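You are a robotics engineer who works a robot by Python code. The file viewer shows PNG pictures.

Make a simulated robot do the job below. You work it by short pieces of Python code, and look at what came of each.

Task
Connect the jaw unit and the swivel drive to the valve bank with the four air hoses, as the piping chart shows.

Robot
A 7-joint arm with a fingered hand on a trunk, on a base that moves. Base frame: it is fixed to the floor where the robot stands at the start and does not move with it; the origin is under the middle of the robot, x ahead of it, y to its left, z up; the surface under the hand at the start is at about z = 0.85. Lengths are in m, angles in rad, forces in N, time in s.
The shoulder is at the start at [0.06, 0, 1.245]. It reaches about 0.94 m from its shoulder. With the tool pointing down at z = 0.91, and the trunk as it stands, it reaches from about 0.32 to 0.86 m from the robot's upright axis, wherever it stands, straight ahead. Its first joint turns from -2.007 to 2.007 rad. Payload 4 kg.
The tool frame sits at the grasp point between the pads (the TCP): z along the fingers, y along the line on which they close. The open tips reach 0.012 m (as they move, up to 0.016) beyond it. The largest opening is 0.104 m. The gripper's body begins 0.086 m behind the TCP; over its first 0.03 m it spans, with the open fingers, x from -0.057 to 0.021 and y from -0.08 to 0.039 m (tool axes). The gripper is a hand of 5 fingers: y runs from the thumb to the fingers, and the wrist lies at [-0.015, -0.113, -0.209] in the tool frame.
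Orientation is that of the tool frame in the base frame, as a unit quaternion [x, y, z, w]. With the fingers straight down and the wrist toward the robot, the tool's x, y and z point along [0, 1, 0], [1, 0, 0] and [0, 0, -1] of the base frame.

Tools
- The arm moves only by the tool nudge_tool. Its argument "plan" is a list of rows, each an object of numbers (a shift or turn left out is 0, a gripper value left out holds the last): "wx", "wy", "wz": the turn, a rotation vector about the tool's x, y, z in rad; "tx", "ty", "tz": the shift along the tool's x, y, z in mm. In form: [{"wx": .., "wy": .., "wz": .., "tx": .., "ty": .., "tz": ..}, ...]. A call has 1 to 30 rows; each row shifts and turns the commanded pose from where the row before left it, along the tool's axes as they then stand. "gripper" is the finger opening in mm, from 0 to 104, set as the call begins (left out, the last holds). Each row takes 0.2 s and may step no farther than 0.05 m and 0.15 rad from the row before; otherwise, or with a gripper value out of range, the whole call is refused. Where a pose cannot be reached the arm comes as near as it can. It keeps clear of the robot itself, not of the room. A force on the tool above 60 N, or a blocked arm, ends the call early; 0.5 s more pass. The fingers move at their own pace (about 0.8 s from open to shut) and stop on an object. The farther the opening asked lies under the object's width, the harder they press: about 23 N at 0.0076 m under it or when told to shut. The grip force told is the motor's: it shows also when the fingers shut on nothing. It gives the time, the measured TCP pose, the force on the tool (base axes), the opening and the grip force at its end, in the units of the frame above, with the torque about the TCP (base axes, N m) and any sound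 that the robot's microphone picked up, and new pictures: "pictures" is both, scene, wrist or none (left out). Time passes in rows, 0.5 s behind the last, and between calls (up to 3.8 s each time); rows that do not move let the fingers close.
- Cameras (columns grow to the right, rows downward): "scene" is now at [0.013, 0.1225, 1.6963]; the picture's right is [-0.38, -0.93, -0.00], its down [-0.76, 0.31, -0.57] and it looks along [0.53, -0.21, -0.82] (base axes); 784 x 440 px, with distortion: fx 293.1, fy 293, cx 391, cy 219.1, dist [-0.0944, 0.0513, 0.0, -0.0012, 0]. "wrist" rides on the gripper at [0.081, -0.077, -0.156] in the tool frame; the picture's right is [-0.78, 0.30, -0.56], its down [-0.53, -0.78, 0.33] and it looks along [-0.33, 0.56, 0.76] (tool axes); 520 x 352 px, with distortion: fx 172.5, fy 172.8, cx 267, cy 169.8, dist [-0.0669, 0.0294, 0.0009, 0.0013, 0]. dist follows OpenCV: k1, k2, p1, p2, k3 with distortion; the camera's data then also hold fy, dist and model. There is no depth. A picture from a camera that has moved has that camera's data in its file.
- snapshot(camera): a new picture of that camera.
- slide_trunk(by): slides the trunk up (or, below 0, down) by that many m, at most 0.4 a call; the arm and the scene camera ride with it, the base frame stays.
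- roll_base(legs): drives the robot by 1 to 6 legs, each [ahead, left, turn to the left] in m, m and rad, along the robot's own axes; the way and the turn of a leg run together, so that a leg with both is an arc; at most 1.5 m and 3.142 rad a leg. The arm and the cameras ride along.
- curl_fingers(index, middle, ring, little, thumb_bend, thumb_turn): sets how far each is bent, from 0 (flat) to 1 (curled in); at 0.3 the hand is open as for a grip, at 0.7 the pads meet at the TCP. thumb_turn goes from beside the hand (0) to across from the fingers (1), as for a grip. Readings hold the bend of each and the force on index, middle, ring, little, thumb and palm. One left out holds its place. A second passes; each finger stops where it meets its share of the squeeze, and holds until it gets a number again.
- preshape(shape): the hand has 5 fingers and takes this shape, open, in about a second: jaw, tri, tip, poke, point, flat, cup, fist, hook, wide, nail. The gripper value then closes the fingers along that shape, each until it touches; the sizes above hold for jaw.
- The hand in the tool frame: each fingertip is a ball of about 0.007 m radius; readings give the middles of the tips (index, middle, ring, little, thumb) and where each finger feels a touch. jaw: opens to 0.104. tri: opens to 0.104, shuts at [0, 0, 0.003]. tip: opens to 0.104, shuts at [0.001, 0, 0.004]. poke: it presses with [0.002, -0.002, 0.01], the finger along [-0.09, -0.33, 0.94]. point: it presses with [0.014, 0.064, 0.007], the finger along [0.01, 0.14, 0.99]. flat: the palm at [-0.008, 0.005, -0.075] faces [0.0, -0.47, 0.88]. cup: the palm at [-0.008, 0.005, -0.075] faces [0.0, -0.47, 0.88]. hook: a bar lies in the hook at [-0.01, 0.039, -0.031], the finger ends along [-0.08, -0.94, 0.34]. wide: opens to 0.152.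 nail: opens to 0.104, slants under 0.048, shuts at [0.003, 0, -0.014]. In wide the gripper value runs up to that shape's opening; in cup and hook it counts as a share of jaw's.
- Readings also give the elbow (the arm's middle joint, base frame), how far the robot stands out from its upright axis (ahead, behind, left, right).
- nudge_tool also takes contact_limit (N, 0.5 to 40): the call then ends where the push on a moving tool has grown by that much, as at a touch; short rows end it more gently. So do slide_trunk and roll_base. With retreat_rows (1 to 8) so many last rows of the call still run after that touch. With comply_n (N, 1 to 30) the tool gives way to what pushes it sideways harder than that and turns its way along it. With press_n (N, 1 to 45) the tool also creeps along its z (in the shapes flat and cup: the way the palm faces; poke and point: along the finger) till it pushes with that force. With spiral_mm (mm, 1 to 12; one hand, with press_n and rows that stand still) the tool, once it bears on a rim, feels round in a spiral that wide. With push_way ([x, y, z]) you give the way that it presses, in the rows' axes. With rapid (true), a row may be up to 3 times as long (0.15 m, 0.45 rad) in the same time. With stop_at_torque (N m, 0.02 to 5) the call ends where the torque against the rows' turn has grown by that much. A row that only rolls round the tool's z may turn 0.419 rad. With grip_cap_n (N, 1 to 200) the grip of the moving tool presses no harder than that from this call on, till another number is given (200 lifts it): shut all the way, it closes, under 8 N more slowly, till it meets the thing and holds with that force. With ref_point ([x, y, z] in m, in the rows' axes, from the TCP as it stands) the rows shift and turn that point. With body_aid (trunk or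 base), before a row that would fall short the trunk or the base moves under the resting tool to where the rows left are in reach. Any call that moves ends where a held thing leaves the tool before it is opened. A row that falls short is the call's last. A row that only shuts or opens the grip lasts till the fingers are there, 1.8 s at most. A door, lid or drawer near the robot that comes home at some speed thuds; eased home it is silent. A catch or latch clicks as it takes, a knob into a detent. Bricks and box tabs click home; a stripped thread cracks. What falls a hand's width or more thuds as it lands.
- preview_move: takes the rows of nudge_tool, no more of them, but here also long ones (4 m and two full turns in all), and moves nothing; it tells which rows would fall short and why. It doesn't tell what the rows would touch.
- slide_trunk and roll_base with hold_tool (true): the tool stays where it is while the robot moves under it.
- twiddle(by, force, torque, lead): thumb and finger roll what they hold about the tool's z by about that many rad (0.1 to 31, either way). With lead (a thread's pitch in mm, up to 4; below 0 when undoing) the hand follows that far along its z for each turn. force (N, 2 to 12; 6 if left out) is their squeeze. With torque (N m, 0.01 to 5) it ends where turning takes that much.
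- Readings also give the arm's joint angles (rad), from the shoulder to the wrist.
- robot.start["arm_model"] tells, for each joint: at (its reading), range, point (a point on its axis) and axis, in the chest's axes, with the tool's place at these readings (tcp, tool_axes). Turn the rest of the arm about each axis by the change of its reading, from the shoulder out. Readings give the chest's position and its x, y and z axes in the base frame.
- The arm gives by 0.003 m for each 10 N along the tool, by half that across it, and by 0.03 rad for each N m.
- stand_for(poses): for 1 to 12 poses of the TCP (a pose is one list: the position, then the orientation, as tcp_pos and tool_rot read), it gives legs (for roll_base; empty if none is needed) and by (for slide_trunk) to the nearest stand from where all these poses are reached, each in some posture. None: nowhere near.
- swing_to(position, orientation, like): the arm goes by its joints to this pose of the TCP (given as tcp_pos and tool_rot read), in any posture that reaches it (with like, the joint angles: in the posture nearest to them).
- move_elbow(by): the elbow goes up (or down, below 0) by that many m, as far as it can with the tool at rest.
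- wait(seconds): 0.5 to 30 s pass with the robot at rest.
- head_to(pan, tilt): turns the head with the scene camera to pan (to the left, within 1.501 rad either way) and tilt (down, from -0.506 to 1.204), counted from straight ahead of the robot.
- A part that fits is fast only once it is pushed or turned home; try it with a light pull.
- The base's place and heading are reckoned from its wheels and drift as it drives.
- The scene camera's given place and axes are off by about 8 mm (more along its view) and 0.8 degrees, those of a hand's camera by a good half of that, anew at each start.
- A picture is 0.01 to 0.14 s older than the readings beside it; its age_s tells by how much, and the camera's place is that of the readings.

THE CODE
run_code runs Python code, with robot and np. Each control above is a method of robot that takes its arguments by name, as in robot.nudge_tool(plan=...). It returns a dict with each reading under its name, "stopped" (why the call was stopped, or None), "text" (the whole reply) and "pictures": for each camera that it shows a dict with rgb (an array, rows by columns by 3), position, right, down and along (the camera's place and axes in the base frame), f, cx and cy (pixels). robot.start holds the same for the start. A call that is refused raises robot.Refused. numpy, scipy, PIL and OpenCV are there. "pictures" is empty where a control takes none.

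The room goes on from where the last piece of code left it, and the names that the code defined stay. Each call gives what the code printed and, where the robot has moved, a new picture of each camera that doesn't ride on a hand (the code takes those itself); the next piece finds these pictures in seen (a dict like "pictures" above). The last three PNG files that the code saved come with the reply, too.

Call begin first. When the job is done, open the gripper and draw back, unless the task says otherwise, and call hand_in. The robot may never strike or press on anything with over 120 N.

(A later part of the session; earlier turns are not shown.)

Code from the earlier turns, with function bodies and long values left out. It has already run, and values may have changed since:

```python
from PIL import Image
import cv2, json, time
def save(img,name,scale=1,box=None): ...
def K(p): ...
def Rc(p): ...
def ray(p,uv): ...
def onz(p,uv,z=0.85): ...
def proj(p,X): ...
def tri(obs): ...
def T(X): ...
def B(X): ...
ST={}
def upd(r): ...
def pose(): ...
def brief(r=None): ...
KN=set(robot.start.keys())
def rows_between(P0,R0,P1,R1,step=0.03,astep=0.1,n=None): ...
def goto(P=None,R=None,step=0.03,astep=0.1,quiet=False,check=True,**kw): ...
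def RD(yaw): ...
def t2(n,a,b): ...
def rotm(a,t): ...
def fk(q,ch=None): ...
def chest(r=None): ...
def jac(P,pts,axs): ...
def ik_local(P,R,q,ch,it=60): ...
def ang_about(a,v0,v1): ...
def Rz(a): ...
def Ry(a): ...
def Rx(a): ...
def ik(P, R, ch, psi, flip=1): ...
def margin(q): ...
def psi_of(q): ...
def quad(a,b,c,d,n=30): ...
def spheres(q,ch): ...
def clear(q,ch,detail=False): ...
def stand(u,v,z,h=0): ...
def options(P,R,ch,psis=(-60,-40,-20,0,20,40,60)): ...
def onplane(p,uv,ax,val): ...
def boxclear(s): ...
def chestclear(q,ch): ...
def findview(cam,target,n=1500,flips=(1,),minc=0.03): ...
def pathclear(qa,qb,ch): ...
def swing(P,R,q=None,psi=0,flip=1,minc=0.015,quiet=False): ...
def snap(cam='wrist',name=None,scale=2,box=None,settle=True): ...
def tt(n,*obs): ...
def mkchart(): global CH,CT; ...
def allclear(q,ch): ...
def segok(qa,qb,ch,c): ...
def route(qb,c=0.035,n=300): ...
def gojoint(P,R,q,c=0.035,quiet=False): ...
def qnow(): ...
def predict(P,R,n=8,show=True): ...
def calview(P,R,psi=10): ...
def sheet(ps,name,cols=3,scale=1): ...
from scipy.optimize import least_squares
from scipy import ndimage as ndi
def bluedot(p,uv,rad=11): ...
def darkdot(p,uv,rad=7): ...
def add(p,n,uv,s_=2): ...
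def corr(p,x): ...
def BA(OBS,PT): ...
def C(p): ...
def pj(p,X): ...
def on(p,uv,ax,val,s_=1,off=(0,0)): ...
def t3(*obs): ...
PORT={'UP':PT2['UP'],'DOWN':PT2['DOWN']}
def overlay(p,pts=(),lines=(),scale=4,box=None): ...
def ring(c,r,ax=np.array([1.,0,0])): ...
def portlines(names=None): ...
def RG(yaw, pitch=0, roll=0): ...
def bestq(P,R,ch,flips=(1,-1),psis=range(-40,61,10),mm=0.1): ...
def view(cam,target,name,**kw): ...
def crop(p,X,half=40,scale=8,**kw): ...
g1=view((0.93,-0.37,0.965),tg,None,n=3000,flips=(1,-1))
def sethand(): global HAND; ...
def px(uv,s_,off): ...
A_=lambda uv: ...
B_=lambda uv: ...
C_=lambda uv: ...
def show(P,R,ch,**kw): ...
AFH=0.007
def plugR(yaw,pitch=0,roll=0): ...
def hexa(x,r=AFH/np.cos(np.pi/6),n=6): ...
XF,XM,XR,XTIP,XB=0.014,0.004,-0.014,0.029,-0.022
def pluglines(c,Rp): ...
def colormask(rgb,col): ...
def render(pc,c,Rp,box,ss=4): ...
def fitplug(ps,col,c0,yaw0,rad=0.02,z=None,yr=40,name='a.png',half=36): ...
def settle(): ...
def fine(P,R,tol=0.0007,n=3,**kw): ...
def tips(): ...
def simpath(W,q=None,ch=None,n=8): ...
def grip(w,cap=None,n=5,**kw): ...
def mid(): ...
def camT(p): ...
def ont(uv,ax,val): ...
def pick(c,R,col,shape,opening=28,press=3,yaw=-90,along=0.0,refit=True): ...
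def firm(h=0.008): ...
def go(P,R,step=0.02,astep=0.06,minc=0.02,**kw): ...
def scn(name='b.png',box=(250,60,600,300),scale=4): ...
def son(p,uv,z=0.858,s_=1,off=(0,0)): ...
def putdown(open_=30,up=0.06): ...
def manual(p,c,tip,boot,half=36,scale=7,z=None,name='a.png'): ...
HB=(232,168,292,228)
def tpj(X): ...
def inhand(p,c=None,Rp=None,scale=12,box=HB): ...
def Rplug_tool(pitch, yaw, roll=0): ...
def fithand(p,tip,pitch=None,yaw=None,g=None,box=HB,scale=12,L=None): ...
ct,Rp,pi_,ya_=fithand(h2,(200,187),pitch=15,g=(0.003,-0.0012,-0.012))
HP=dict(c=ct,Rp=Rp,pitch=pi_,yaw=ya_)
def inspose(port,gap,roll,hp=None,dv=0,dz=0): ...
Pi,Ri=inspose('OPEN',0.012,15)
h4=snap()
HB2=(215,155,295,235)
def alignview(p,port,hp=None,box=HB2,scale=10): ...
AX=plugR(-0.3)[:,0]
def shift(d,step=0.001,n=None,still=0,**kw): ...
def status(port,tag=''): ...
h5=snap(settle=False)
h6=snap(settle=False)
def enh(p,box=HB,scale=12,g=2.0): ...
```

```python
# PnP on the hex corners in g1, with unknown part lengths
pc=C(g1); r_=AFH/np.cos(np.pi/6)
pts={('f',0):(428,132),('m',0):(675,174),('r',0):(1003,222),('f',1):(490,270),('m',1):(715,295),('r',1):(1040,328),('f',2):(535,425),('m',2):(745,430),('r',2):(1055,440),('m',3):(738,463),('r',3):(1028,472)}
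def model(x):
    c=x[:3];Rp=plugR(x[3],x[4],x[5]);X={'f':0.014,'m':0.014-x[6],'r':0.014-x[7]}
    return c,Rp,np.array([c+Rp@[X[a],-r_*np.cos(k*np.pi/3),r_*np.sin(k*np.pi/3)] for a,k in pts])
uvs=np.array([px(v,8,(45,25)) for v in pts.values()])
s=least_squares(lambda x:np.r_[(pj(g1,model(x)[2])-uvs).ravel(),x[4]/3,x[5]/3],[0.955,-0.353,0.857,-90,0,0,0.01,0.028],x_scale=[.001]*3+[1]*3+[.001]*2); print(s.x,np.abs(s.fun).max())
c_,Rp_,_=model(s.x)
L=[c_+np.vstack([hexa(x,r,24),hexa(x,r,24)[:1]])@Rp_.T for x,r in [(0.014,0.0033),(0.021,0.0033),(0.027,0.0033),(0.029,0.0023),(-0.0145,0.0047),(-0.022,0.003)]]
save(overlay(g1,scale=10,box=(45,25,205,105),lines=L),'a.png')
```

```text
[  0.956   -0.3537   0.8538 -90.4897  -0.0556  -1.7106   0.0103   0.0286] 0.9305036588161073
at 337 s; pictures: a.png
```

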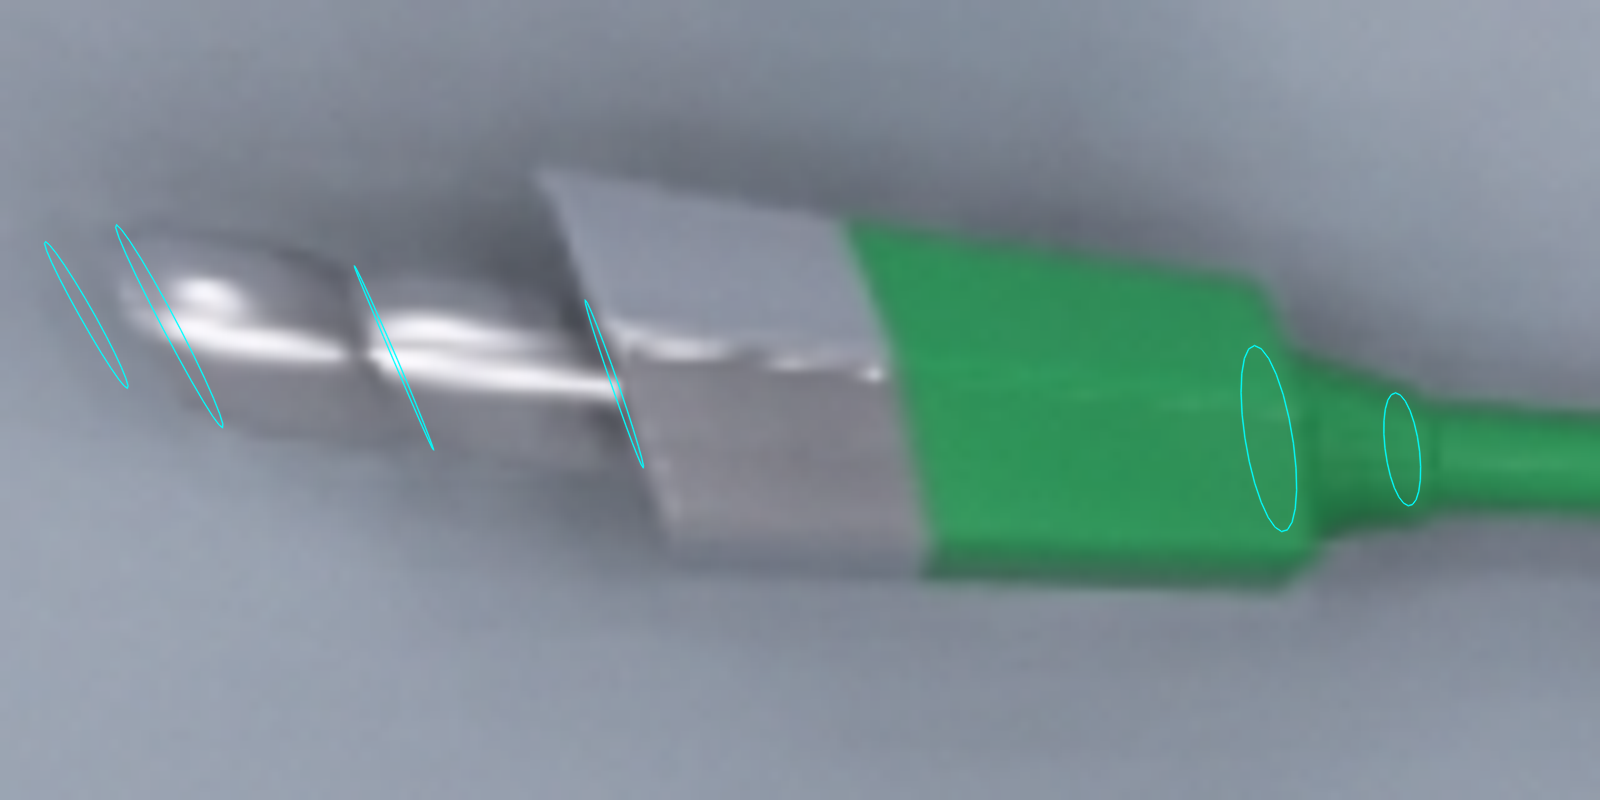

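```python
XTIP=0.0275; XB=-0.0235; RS=0.0034
def circ(x,r,n=20): h=hexa(x,r,n); return np.vstack([h,h[:1]])
def pluglines(c,Rp):
    L=[circ(x,AFH/np.cos(np.pi/6),6) for x in (XF,XM,XR)]
    for a,b in zip(hexa(XF),hexa(XR)): L.append(np.array([a,b]))
    L+=[circ(XTIP,0.0023),circ(XTIP-0.0015,RS),circ(XF,RS),circ(XB,0.003)]
    return [c+l@Rp.T for l in L]
def drawh(p,c,Rp,box=HB,scale=12,base=None):
    im=enh(p,box,scale) if base is None else base
    f=lambda X:(tpj(X)-box[:2]+.5)*scale-.5
    for L in pluglines(c,Rp): cv2.polylines(im,[np.round(f(L)*16).astype(np.int32)],False,(255,0,0),1,cv2.LINE_AA,4)
    return im
def gpt(p): t=p['r']['touch']; return (np.array(t[0])+t[4])/2
def fit3(p,tip,mid_,pitch,g=None,box=HB,scale=12):
    # tip: centre of the stem's end; mid_: axis point at the steel/colour border. Pitch given; depth held by the grip point.
    g=gpt(p) if g is None else np.array(g)
    def f(x):
        Rp=Rplug_tool(pitch,x[3]);c=x[:3];a=Rp[:,0];d=(g-c)-a*(a@(g-c))
        return np.r_[(tpj(c+a*XTIP)[0]-px(tip,scale,box[:2]))/0.4,(tpj(c+a*XM)[0]-px(mid_,scale,box[:2]))/0.4,d/0.0008]
    s=least_squares(f,np.r_[g,0],x_scale=[.001]*3+[1]); Rp=Rplug_tool(pitch,s.x[3])
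    print('pitch %.0f yaw %.1f cost %.1f'%(pitch,s.x[3],2*s.cost),'c',s.x[:3],'tip',s.x[:3]+Rp[:,0]*XTIP); return s.x[:3],s.x[3]
ims=[]
for pi in (5,15,25):
    c_,ya=fit3(h4,(168,168),(345,305),pi); ims.append(drawh(h4,c_,Rplug_tool(pi,ya)))
for pi in (-25,-15,-5):
    c_,ya=fit3(h6,(122,205),(355,355),pi); ims.append(drawh(h6,c_,Rplug_tool(pi,ya,30)))
sheet([i[60:560,60:600] for i in ims],'a.png',3)
```

```text
pitch 5 yaw 0.9 cost 24.0 c [ 0.0071 -0.0009 -0.0115] tip [ 0.0345 -0.0005 -0.0139]
pitch 15 yaw -4.5 cost 4.8 c [ 0.009  -0.0016 -0.0128] tip [ 0.0355 -0.0038 -0.0199]
pitch 25 yaw -9.0 cost 5.9 c [ 0.0121 -0.0032 -0.0155] tip [ 0.0367 -0.0075 -0.027 ]
pitch -25 yaw 11.6 cost 11.3 c [ 0.0052 -0.0027 -0.0087] tip [0.0296 0.0029 0.0027]
pitch -15 yaw 7.3 cost 6.1 c [ 0.0049 -0.0028 -0.0088] tip [ 0.0313  0.0007 -0.0018]
pitch -5 yaw 2.5 cost 7.2 c [ 0.0053 -0.003  -0.009 ] tip [ 0.0327 -0.0018 -0.0066]
at 337 s; pictures: a.png
```

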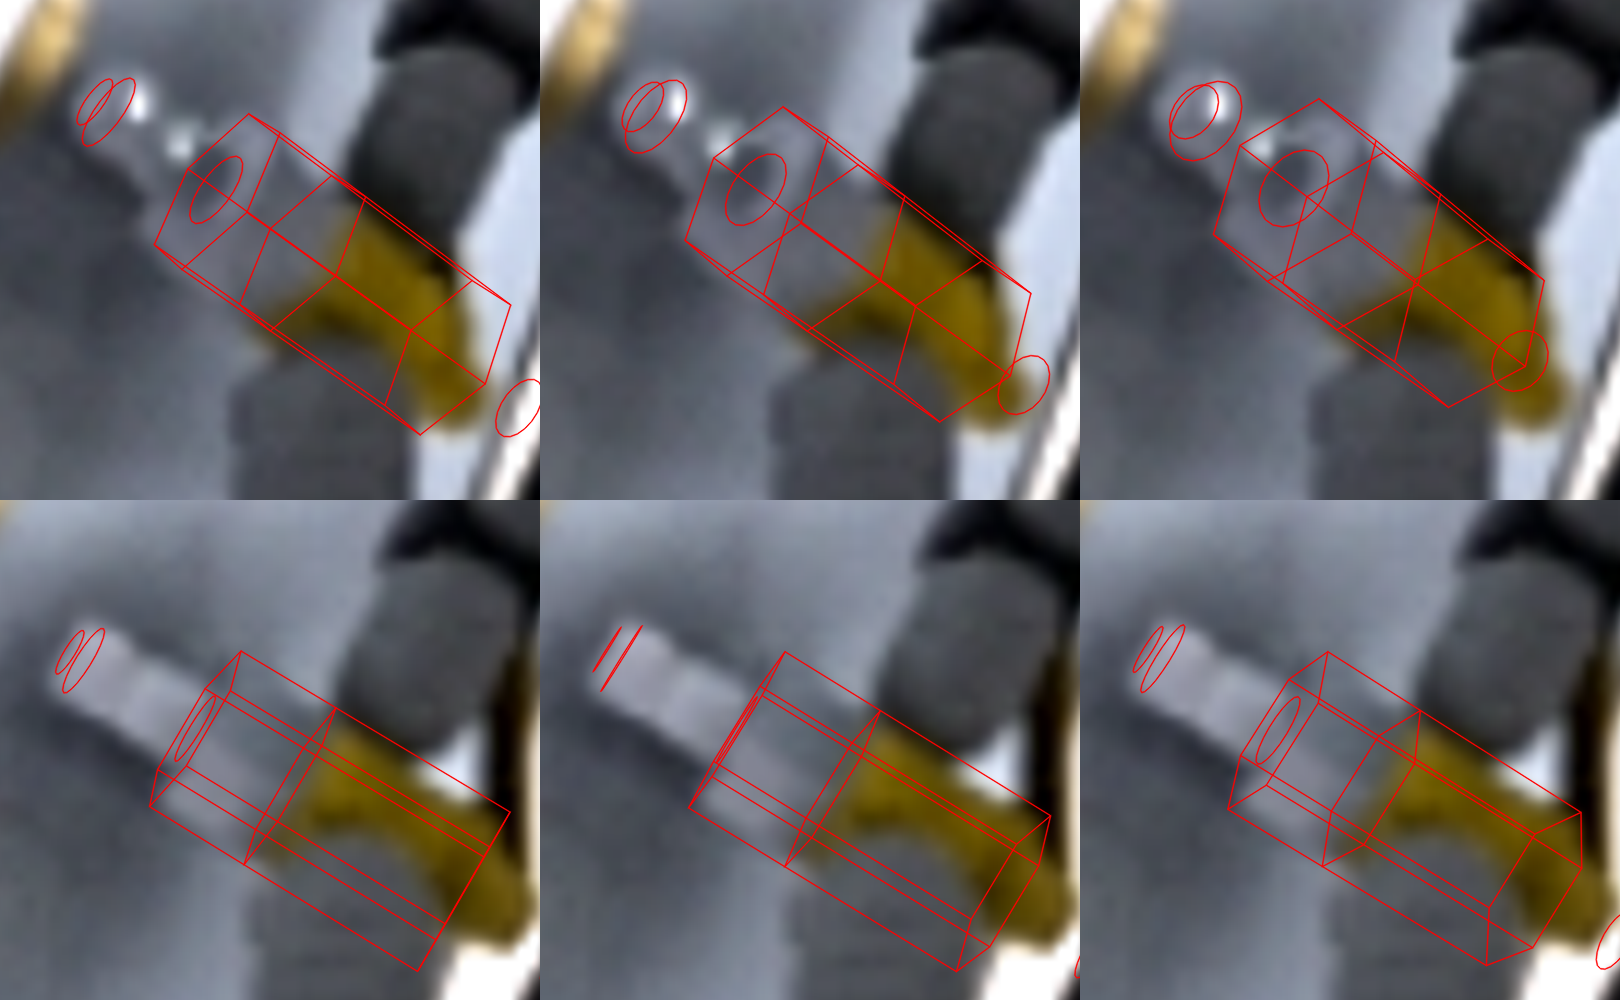

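```python
g=np.array([0.0035,-0.002,-0.0095])
def sethp(c,pitch,yaw):
    global HP; HP=dict(c=np.array(c),Rp=Rplug_tool(pitch,yaw),pitch=pitch,yaw=yaw)
sethp([0.005,-0.003,-0.009],-10,5)
def tipw(): P,R=pose(); return P+R@(HP['c']+HP['Rp'][:,0]*XTIP)
def gw(): P,R=pose(); return P+R@g
print(tipw()-PORT['OPEN'],gw()-PORT['OPEN'])
d=PORT['OPEN']+[0.005,0,0.019]-tipw()
shift([0,0,d[2]],step=0.004); shift([d[0],d[1],0],step=0.002,contact_limit=3); settle(); status('OPEN')
def feat(p,col,box=(262,188,282,212)):
    m=colormask(p['rgb'],col)[box[1]:box[3],box[0]:box[2]]; m=np.clip((m-0.4)/0.4,0,1); cy,cx=ndi.center_of_mass(m); return np.array([cx+box[0],cy+box[1],m.sum()])
L=[]
for k in range(7):
    p=snap(); L.append(p); print(k,'g-port',((gw()-PORT['OPEN'])*1000).round(1),'tip',((tipw()-PORT['OPEN'])*1000).round(1),feat(p,'yellow').round(2),T(ST['r']['mean force']).round(1),ST['r']['touch'][::4])
    if k<6: shift([0,0,-0.002],step=0.001)
sheet([enh(p,(222,158,292,228),6) for p in L],'a.png',4)
```

```text
[-0.0264  0.0023 -0.0163] [-0.0523  0.0024 -0.0033]
 tip-port mm [ 5.1 -0.4 18.5] F [-0.1 -0.2 -0.2] g 10.6 0.0067 [11.5, 11.3]  {'touch': [[0.0033, 0.0047, -0.0093], None, None, None, [0.0029, -0.0088, -0.0104]]}
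0 g-port [-20.8  -0.2  31.6] tip [ 5.1 -0.4 18.6] [272.64 199.21 177.33] [ 0.  -0.5  0.5] [[0.0029, 0.0051, -0.009], [0.0031, -0.0083, -0.0093]]
1 g-port [-21.6  -1.3  29.5] tip [ 4.4 -1.5 16.5] [272.48 199.38 177.09] [-0.1  0.1 -0.3] [[0.0033, 0.005, -0.0093], [0.0027, -0.0086, -0.0103]]
2 g-port [-20.7  -1.1  28.2] tip [ 5.3 -1.3 15.2] [272.51 199.44 176.12] [0.1 0.2 0.1] [[0.0029, 0.0052, -0.0087], [0.003, -0.0087, -0.0098]]
3 g-port [-21.2  -0.9  25.2] tip [ 4.7 -1.1 12.2] [272.33 199.47 178.28] [ 0.1 -0.1  0.3] [[0.0035, 0.005, -0.0089], [0.0033, -0.0092, -0.01]]
4 g-port [-21.   -1.8  23.9] tip [ 4.9 -2.  10.9] [271.98 199.92 164.23] [-0.1 -0.5  0.4] [[0.0027, 0.0048, -0.0095], [0.0027, -0.0093, -0.0103]]
5 g-port [-20.6  -0.4  21.8] tip [ 5.3 -0.6  8.8] [271.71 199.19 152.66] [-0.9 -1.2  1.5] [[0.0047, 0.0047, -0.009], [0.005, -0.0088, -0.0093]]
6 g-port [-20.9  -1.2  20.3] tip [ 5.1 -1.4  7.3] [272.01 200.4  134.47] [-0.2 -0.2  1.7] [[0.0012, 0.0055, -0.0088], [-0.0002, -0.0095, -0.0091]]
at 352 s; pictures: scene, a.png
```

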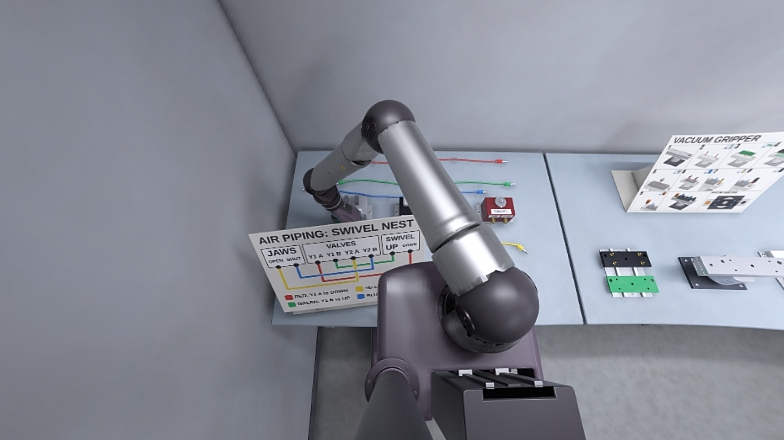

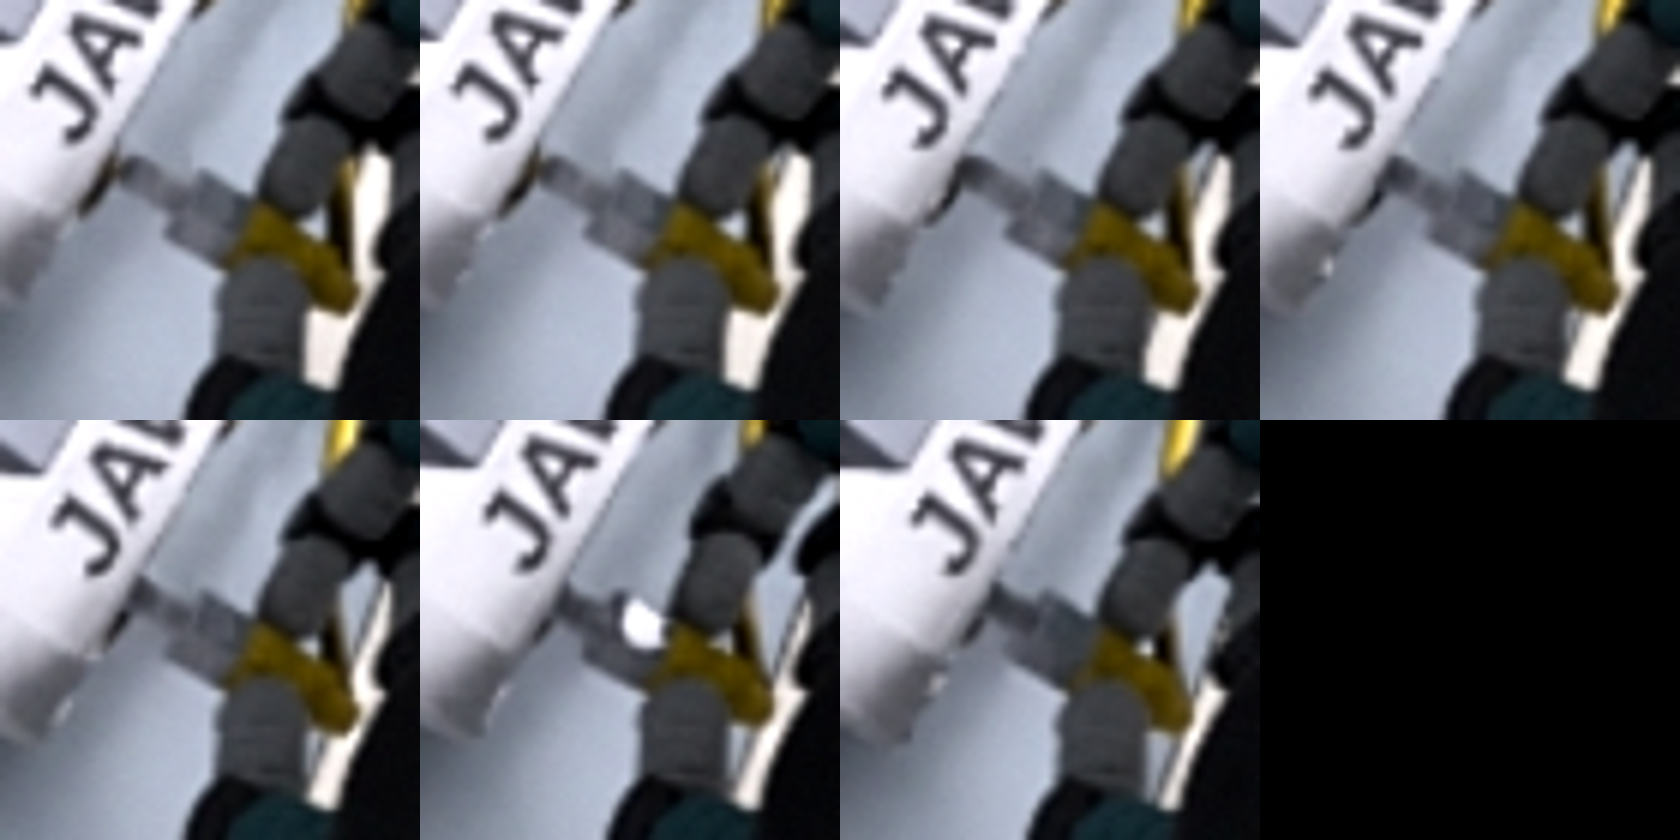

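```python
shift([0,0,0.004],step=0.002); shift([-0.015,0,0],step=0.003); h7=snap(); status('OPEN'); print(ST['r']['fingertips'])
sheet([enh(L[0]),enh(h7)],'a.png',2)
```

```text
tip-port mm [-10.4  -2.1   9.6] F [-0.3  0.   0. ] g 10.4 0.0061 [9.8, 11.0]  {'touch': [[0.0016, 0.0046, -0.0099], None, None, None, [0.0011, -0.0096, -0.0089]]}
[[0.0029, 0.01, -0.0135], [-0.0089, -0.0016, -0.0588], [-0.0246, -0.0037, -0.0657], [-0.0365, -0.0058, -0.0703], [0.0028, -0.0142, -0.0142]]
at 355 s; pictures: scene, a.png
```

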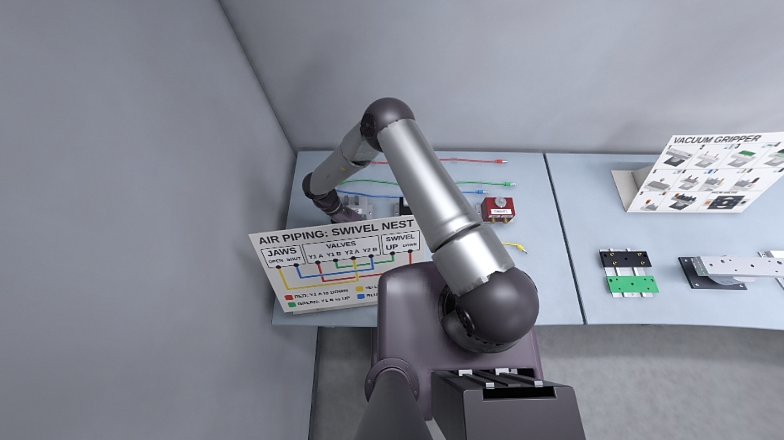

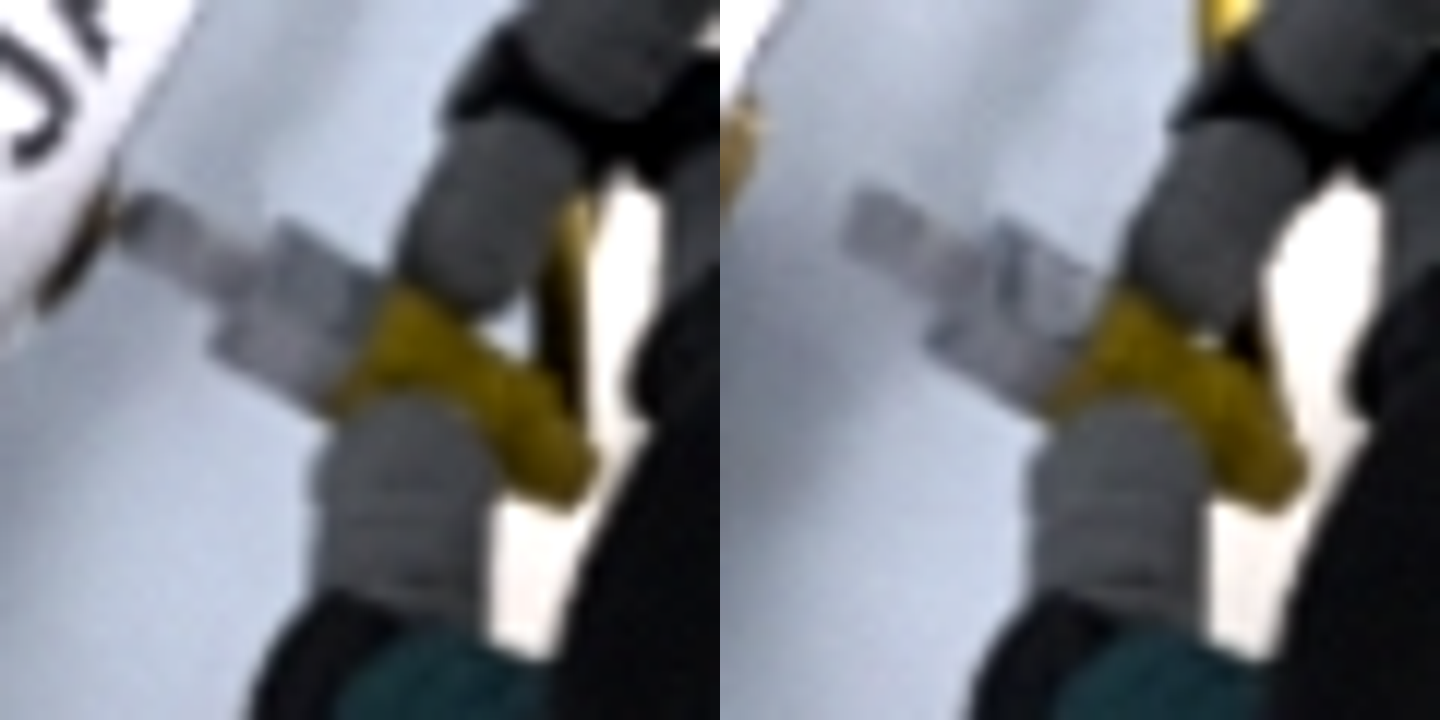

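```python
shift([0.0145,0.0013,0],step=0.003); settle(); print('g-port',((gw()-PORT['OPEN'])*1000).round(1))
L=[]
for k in range(5):
    shift([-0.0003,0,-0.0028],step=0.001)
    p=snap(); L.append(p); print(k,'g-port',((gw()-PORT['OPEN'])*1000).round(1),feat(p,'yellow').round(2),T(ST['r']['mean force']).round(1),ST['r']['touch'][::4],ST['r']['grasp_force'])
shift([0,0,0.006],step=0.002); shift([-0.015,0,0],step=0.003); h8=snap(); status('OPEN');print('g-port',((gw()-PORT['OPEN'])*1000).round(1),feat(h8,'yellow'))
sheet([enh(p,(222,158,292,228),6) for p in L+[h8]],'a.png',3); sheet([enh(h7),enh(h8)],'b.png',2)
```

```text
g-port [-21.9  -0.5  23.8]
0 g-port [-22.1  -0.5  21.4] [271.46 199.64 144.77] [-0.5 -0.1  0.4] [[0.0036, 0.0052, -0.0102], [0.0027, -0.0084, -0.0086]] 10.5
1 g-port [-21.7  -0.2  18.2] [271.77 199.46 130.49] [-1.  -0.7  2. ] [[0.0028, 0.0048, -0.0089], [0.002, -0.0078, -0.0094]] 9.8
2 g-port [-21.5  -2.2  15.7] [272.06 199.26 108.43] [-0.3 -0.4  1.7] [[0.0034, 0.0057, -0.0103], [0.0014, -0.0074, -0.0088]] 10.2
3 g-port [-22.3  -1.4  11.7] [271.72 199.05  95.62] [-0.  -0.2  2.4] [[0.0018, 0.0061, -0.0091], [0.0009, -0.0071, -0.0088]] 21.2
4 g-port [-22.   -1.3   9.4] [272.12 199.44  82.22] [1.3 0.4 5.7] [[0.0021, 0.0055, -0.0086], [0.0013, -0.0082, -0.0088]] 23.0
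 tip-port mm [-11.7  -2.    3.1] F [-0.1  0.5  0. ] g 10.1 0.0053 [8.7, 10.4]  {'touch': [[0.0037, 0.0048, -0.0111], None, None, None, [0.0032, -0.0083, -0.0084]]}
g-port [-37.7  -1.8  16. ] [270.8621 198.877  107.2834]
at 367 s; pictures: scene, a.png, b.png
```

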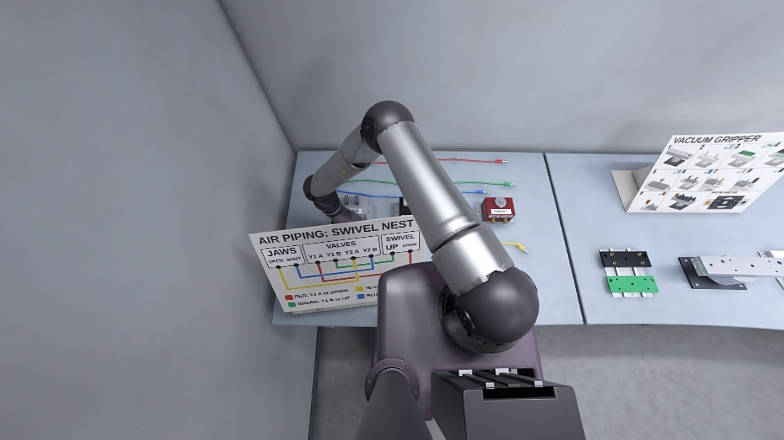

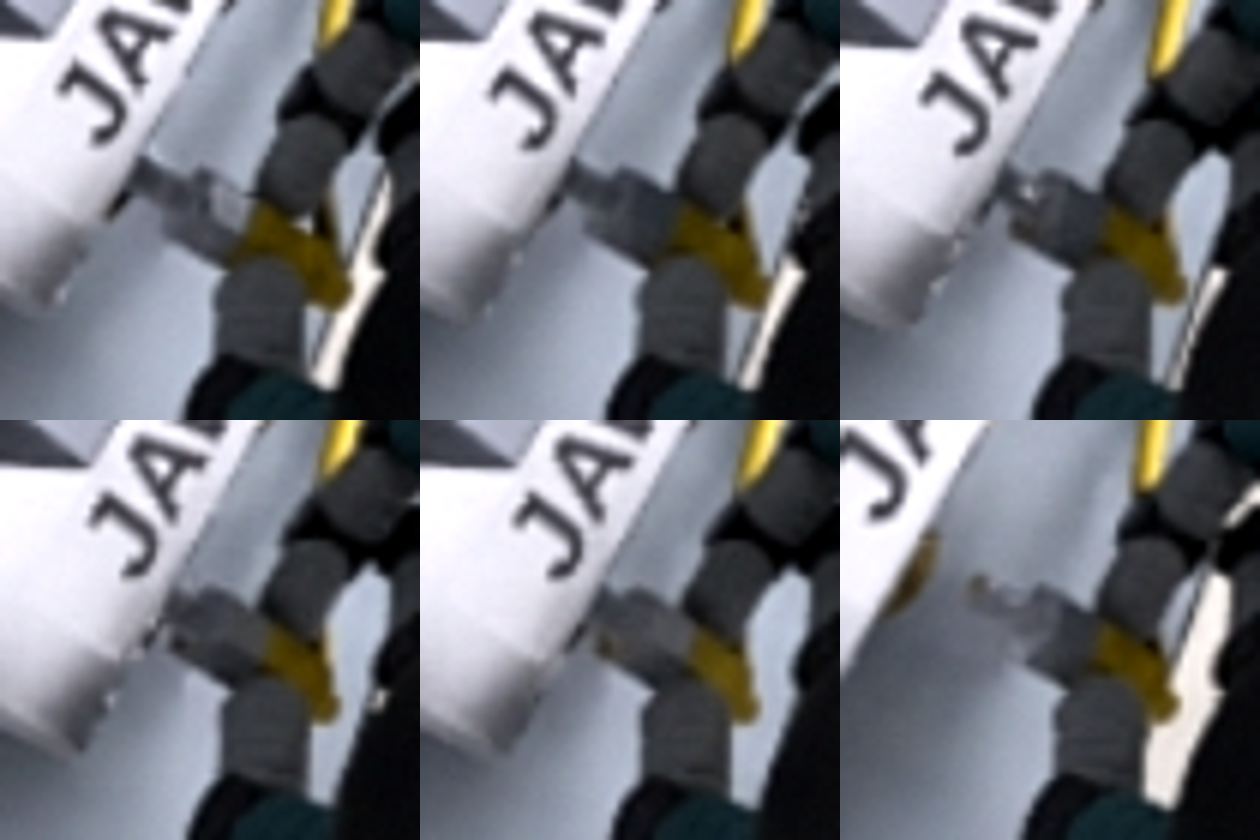

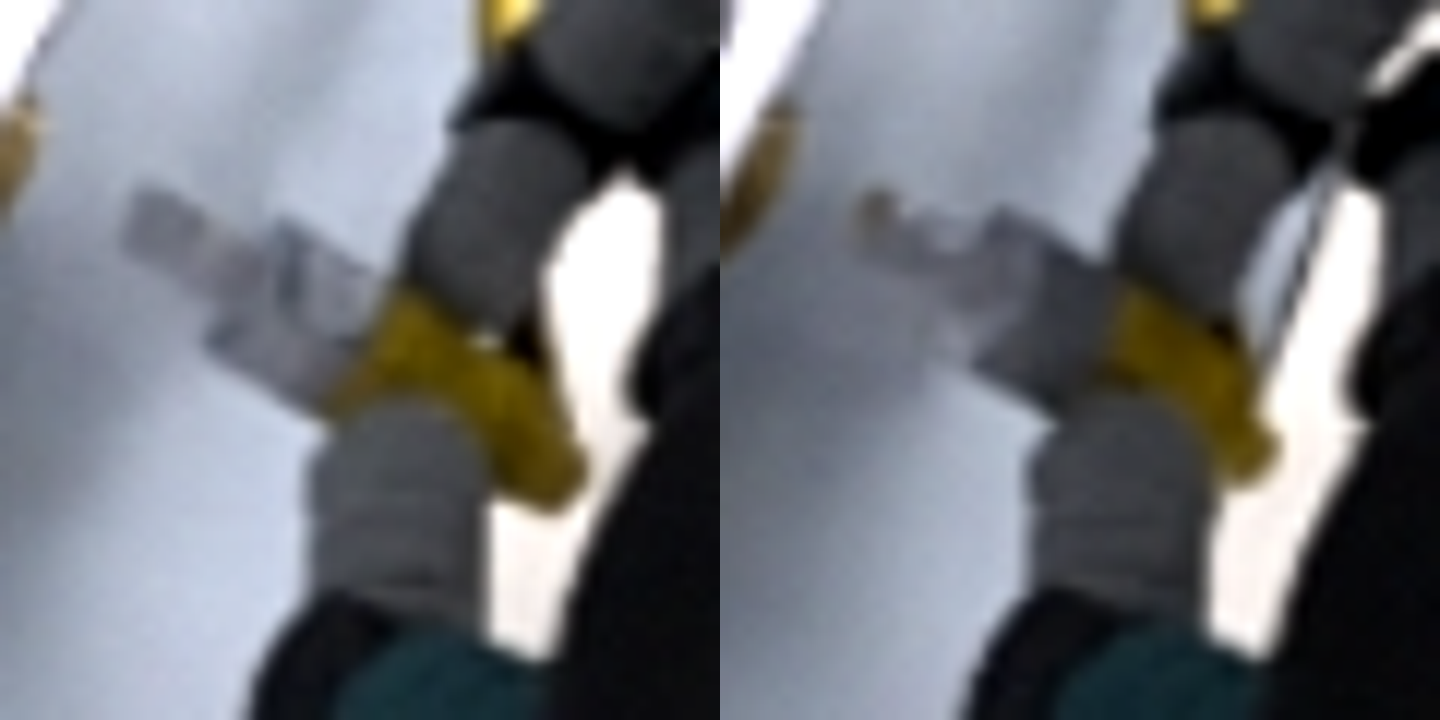

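```python
ims=[]
for pi in (10,16,22):
    c_,ya=fit3(h8,(152,218),(348,328),pi); ims.append(drawh(h8,c_,Rplug_tool(pi,ya,30)))
sheet([i[60:560,60:600] for i in ims],'a.png',3)
```

```text
pitch 10 yaw -8.1 cost 4.1 c [ 0.0066 -0.0018 -0.0102] tip [ 0.0335 -0.0057 -0.0149]
pitch 16 yaw -10.4 cost 0.1 c [ 0.0081 -0.0025 -0.0112] tip [ 0.0341 -0.0075 -0.0186]
pitch 22 yaw -12.5 cost 6.1 c [ 0.0099 -0.0035 -0.0127] tip [ 0.0348 -0.0095 -0.0228]
at 367 s; pictures: a.png
```

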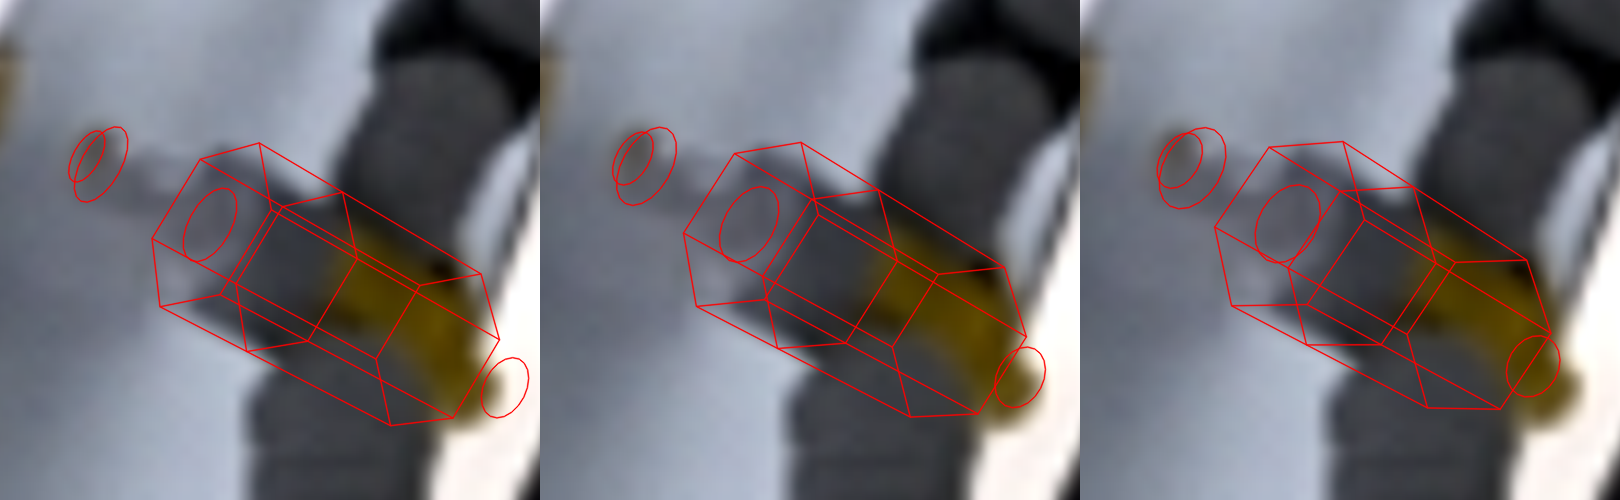

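```python
sethp([0.0081,-0.0025,-0.0112],16,-10.4)
def probe(port,roll,col,n=9,z0=0.018,past=0.006,dz=0.001):
    Pi,Ri=inspose(port,0.006,roll,dz=z0); goto(Pi,Ri,step=0.003,astep=0.03,quiet=True,contact_limit=4); settle()
    Pi,Ri=inspose(port,0.006,roll,dz=z0); goto(Pi,Ri,step=0.003,astep=0.03,quiet=True); 
    shift(AX*(0.006+past),step=0.003); T_=[];out=[]
    for k in range(n):
        upd(robot.wait(seconds=1.0)); p=snap(settle=False); t=(tipw()-PORT[port])*1000; T_.append(t+[0,0,k*dz*1000]); F=T(ST['r']['mean force']); out.append(p)
        print(k,t.round(1),feat(p,col).round(2),F.round(2),ST['r']['grasp_force'])
        if F[2]>0.9 or k==n-1: break
        shift([0,0,-dz])
    m=np.mean(T_,0); print('mean start',m.round(1),'now z %.1f'%(m[2]-k*dz*1000)); return out,m,k
out,m,k=probe('OPEN',15,'yellow'); print(qnow(),clear(qnow(),chest(),True))
sheet([enh(p,(222,158,292,228),5) for p in out],'a.png',5)
```

```text
0 [ 6.9  1.1 18.5] [271.35 198.8  110.17] [ 0.04 -0.17 -0.23] 10.3
1 [ 6.7  1.1 17.2] [271.33 198.8  111.36] [ 0.06 -0.21 -0.08] 10.5
2 [ 8.1  1.3 16.1] [271.36 198.83 109.97] [0.01 0.17 0.1 ] 9.9
3 [ 8.5  1.8 16.6] [271.18 198.84 108.92] [-0.19 -0.21  0.54] 10.0
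4 [ 7.2 -0.1 15.2] [270.82 198.73  98.89] [ 0.02 -0.06  0.4 ] 10.3
5 [ 6.4  0.4 15.7] [270.99 198.88  97.29] [-0.21 -0.05  0.91] 10.3
mean start [ 7.3  0.9 19. ] now z 14.0
[-0.436  1.613  0.548  1.105  2.407 -1.122 -0.4  ] (np.float64(0.092), 17, np.float64(0.15), 23)
at 379 s; pictures: scene, a.png
```

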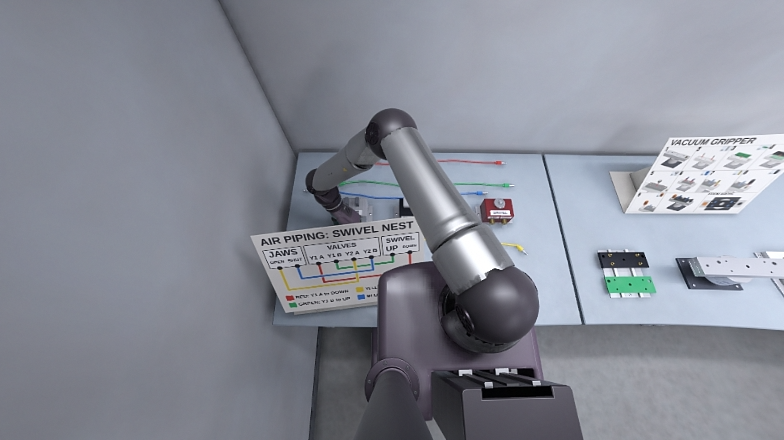

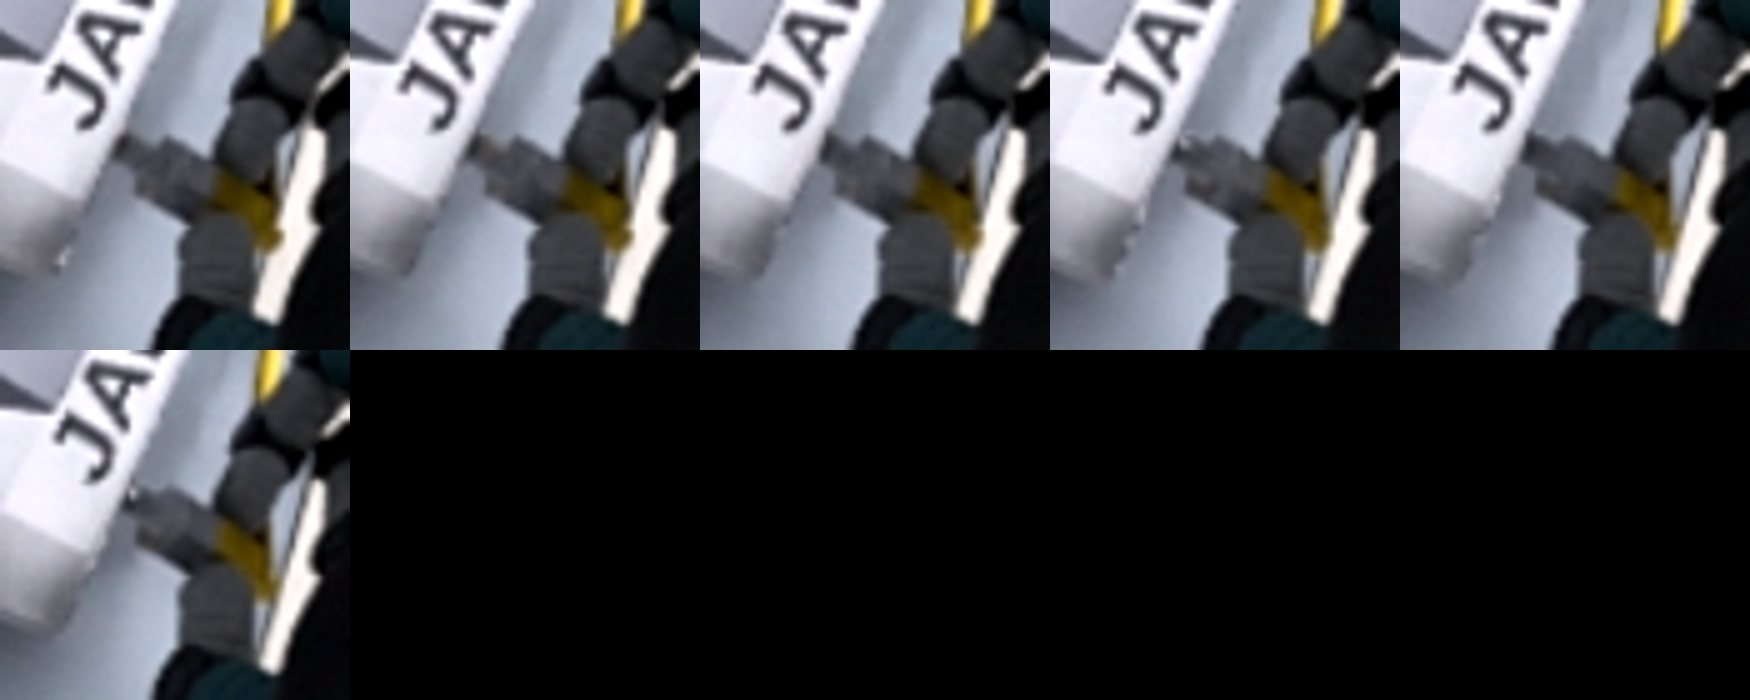

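```python
CMD=np.zeros(3); LOG=[]
def resetlog():
    global CMD,LOG; CMD=np.zeros(3); LOG=[]
def sh(d,step=0.003,**kw):
    global CMD; r=shift(d,step=step,**kw); CMD=CMD+np.array(d)
    if r['stopped']: print('STOP',r['stopped'][:70]); resetlog()
    return r
def rd(port,t=1.0):
    upd(robot.wait(seconds=t)); LOG.append(tipw()-PORT[port]-CMD); return T(ST['r']['mean force'])
def est(): return np.mean(LOG,0)+CMD
def probe1(port,dirn,col,start=0.018,n=10,past=0.006,d=0.001,thr=0.7):
    dirn=np.array(dirn,float)  # side from which the stem comes
    e=est(); sh([-0.006-e[0],0,0]); e=est(); sh(np.array([e[0],0,0])+dirn*start-e); sh([0.006+past,0,0]); rec=[]
    for k in range(n):
        F=rd(port); p=snap(settle=False); rec.append((CMD.copy(),F@dirn,feat(p,col),(tipw()-PORT[port])@dirn))
        if F@dirn>thr or k==n-1: break
        sh(-dirn*d)
    off=np.mean(LOG,0)
    for c_,f_,ft,raw in rec: print('  %.1f (raw %.1f) F %.2f'%((c_+off)@dirn*1000,raw*1000,f_),ft.round(2))
    sh(dirn*0.004)
resetlog(); rd('OPEN'); sh([0,0,0.004]); rd('OPEN')
print('below'); probe1('OPEN',(0,0,-1),'yellow',start=0.014)
print('above'); probe1('OPEN',(0,0,1),'yellow',start=0.019)
```

```text
below
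  15.1 (raw 15.6) F 0.23 [273.82 199.18  82.76]
  14.1 (raw 13.5) F 0.19 [273.5  199.04  89.47]
  13.1 (raw 13.1) F 0.00 [273.14 198.88  96.51]
  12.1 (raw 12.4) F -0.03 [272.58 198.83  98.97]
  11.1 (raw 10.3) F 0.08 [271.92 198.91 100.98]
  10.1 (raw 10.4) F 0.34 [271.97 198.84 101.7 ]
  9.1 (raw 10.1) F 0.24 [271.39 198.84 104.  ]
  8.1 (raw 8.6) F -0.03 [271.2  198.74 106.93]
  7.1 (raw 7.5) F 0.28 [271.13 198.61 115.18]
  6.1 (raw 6.9) F 1.03 [270.81 198.84 111.12]
above
  18.9 (raw 18.3) F -0.49 [271.25 199.15 114.64]
  17.9 (raw 18.4) F -0.21 [271.18 199.1  117.34]
  16.9 (raw 16.2) F 0.50 [271.46 198.8  105.41]
  15.9 (raw 16.1) F 0.27 [271.15 197.98  95.11]
  14.9 (raw 15.2) F 0.86 [270.91 198.2   83.27]
at 415 s; pictures: scene
```

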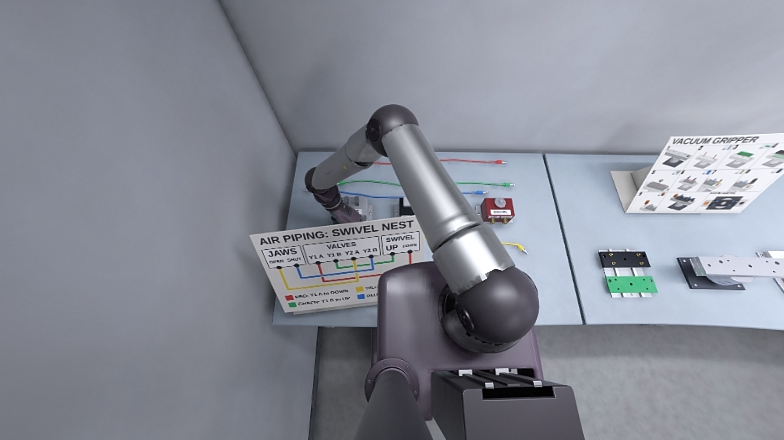

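```python
def probe1(port,dirn,col,start=0.017,n=10,past=0.006,d=0.001,thr=0.7,cen=(0,0,0),verbose=True):
    dirn=np.array(dirn,float); cen=np.array(cen,float)
    e=est(); sh([-0.006-e[0],0,0]); e=est(); sh(np.array([e[0],0,0])+cen+dirn*start-e); sh([0.006+past,0,0]); rec=[]
    for k in range(n):
        F=rd(port); p=snap(settle=False); rec.append((CMD.copy(),F@dirn,feat(p,col),(tipw()-PORT[port])@dirn))
        if F@dirn>thr or k==n-1: break
        sh(-dirn*d)
    off=np.mean(LOG,0)
    if verbose:
        for c_,f_,ft,raw in rec: print('  %.1f (raw %.1f) F %.2f'%((c_+off)@dirn*1000,raw*1000,f_),ft.round(2))
    sh(dirn*0.004); return (rec[-1][0]+off)@dirn+rec[-1][1]/500
print('left',probe1('OPEN',(0,1,0),'yellow',cen=(0,0,0.0046)))
print('right',probe1('OPEN',(0,-1,0),'yellow',cen=(0,0,0.0046),start=0.016))
e=est(); sh([-0.012-e[0],0,0]); e=est(); sh([0,-e[1],0.0046-e[2]]); rd('OPEN'); h9=snap(settle=False); print(est())
sheet([enh(h8),enh(h9)],'a.png',2)
```

```text
17.1 (raw 17.6) F -0.15 [270.34 199.2  101.63]
  16.1 (raw 16.8) F 0.97 [270.47 199.3   98.55]
left 0.018016862834501903
  15.8 (raw 14.2) F -0.39 [271.42 199.35 107.74]
  14.8 (raw 13.5) F 0.03 [271.61 199.46 106.94]
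  13.8 (raw 14.7) F -0.08 [271.54 199.56 105.62]
  12.8 (raw 12.4) F 0.00 [271.5  199.51 107.22]
  11.8 (raw 12.0) F 0.22 [272.28 198.35 111.69]
  10.8 (raw 9.8) F 0.22 [272.58 198.53 112.52]
  9.8 (raw 9.0) F 1.10 [272.45 198.54 112.25]
right 0.011985415181955365
[-0.0121 -0.0001  0.0047]
at 443 s; pictures: scene, a.png
```

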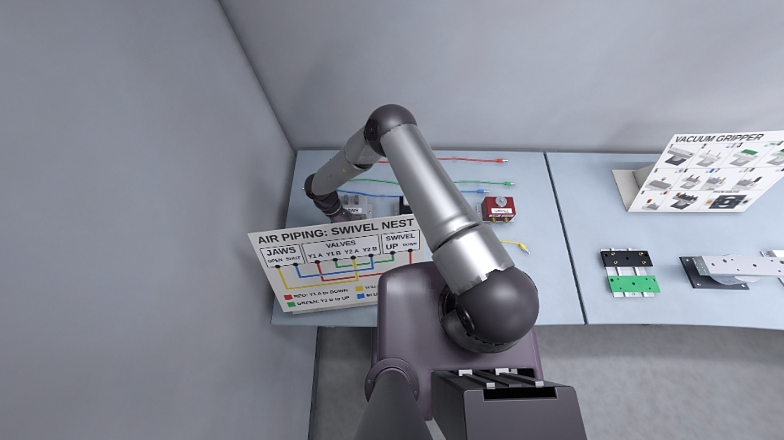

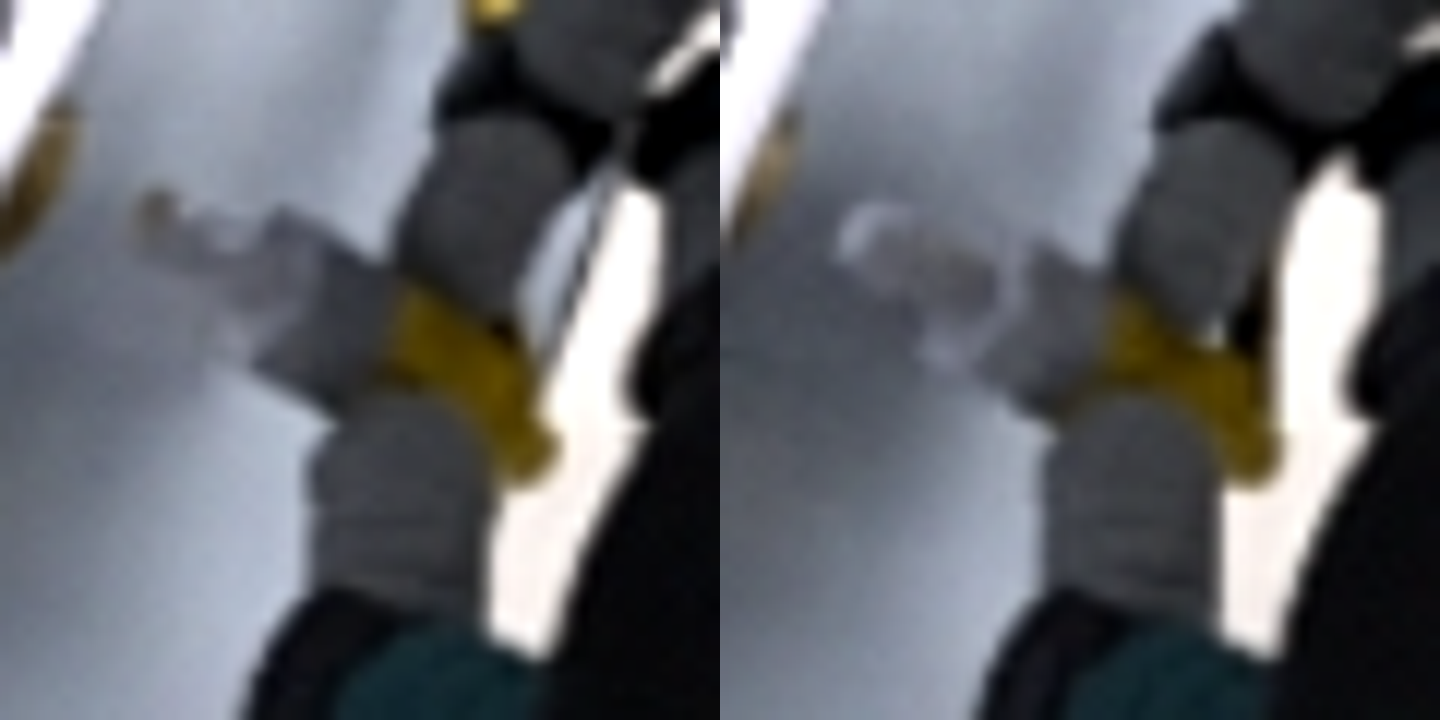

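```python
def advance(port,col,steps,fmax=2.5):
    out=[]
    for d in steps:
        sh(AX*d,step=0.001); F=rd(port,0.7); p=snap(settle=False); out.append(p)
        print((est()*1000).round(1),'F',F.round(1),'g',ST['r']['grasp_force'],feat(p,col).round(1),[k+':'+str(ST['r'][k]) for k in ST['r'] if 'sound' in k or 'heard' in k])
        if np.linalg.norm(F)>fmax: break
    return out
sh([0,0.0011,0])
out=advance('OPEN','yellow',[0.006,0.002,0.0015,0.0015,0.0015,0.0015,0.0015,0.0015])
sheet([enh(p,(222,158,292,228),6) for p in out],'a.png',4)
```

```text
[-6.1  1.   4.7] F [-0.1 -0.1  0. ] g 10.2 [271.1 199.  108. ] []
[-4.1  0.9  4.7] F [ 0.  -0.4 -0.2] g 10.9 [271.  199.1 109.7] []
[-2.6  0.9  4.6] F [ 0.1 -0.2 -0.3] g 10.5 [271.1 199.1 110.9] []
[-1.2  0.9  4.6] F [-0.1  0.  -0.1] g 10.0 [271.1 199.  108. ] []
[0.3 0.9 4.6] F [-0.   0.  -0.2] g 10.9 [271.1 199.1 109.3] []
[1.8 0.9 4.6] F [ 0.2  0.  -0.1] g 9.7 [271.1 199.  111.6] []
[3.2 0.9 4.6] F [-0.2  0.  -0.4] g 10.3 [271.  199.  108.4] []
[4.7 0.8 4.6] F [ 0.1 -0.1 -0.3] g 10.7 [271.1 198.9 111.6] []
at 455 s; pictures: scene, a.png
```

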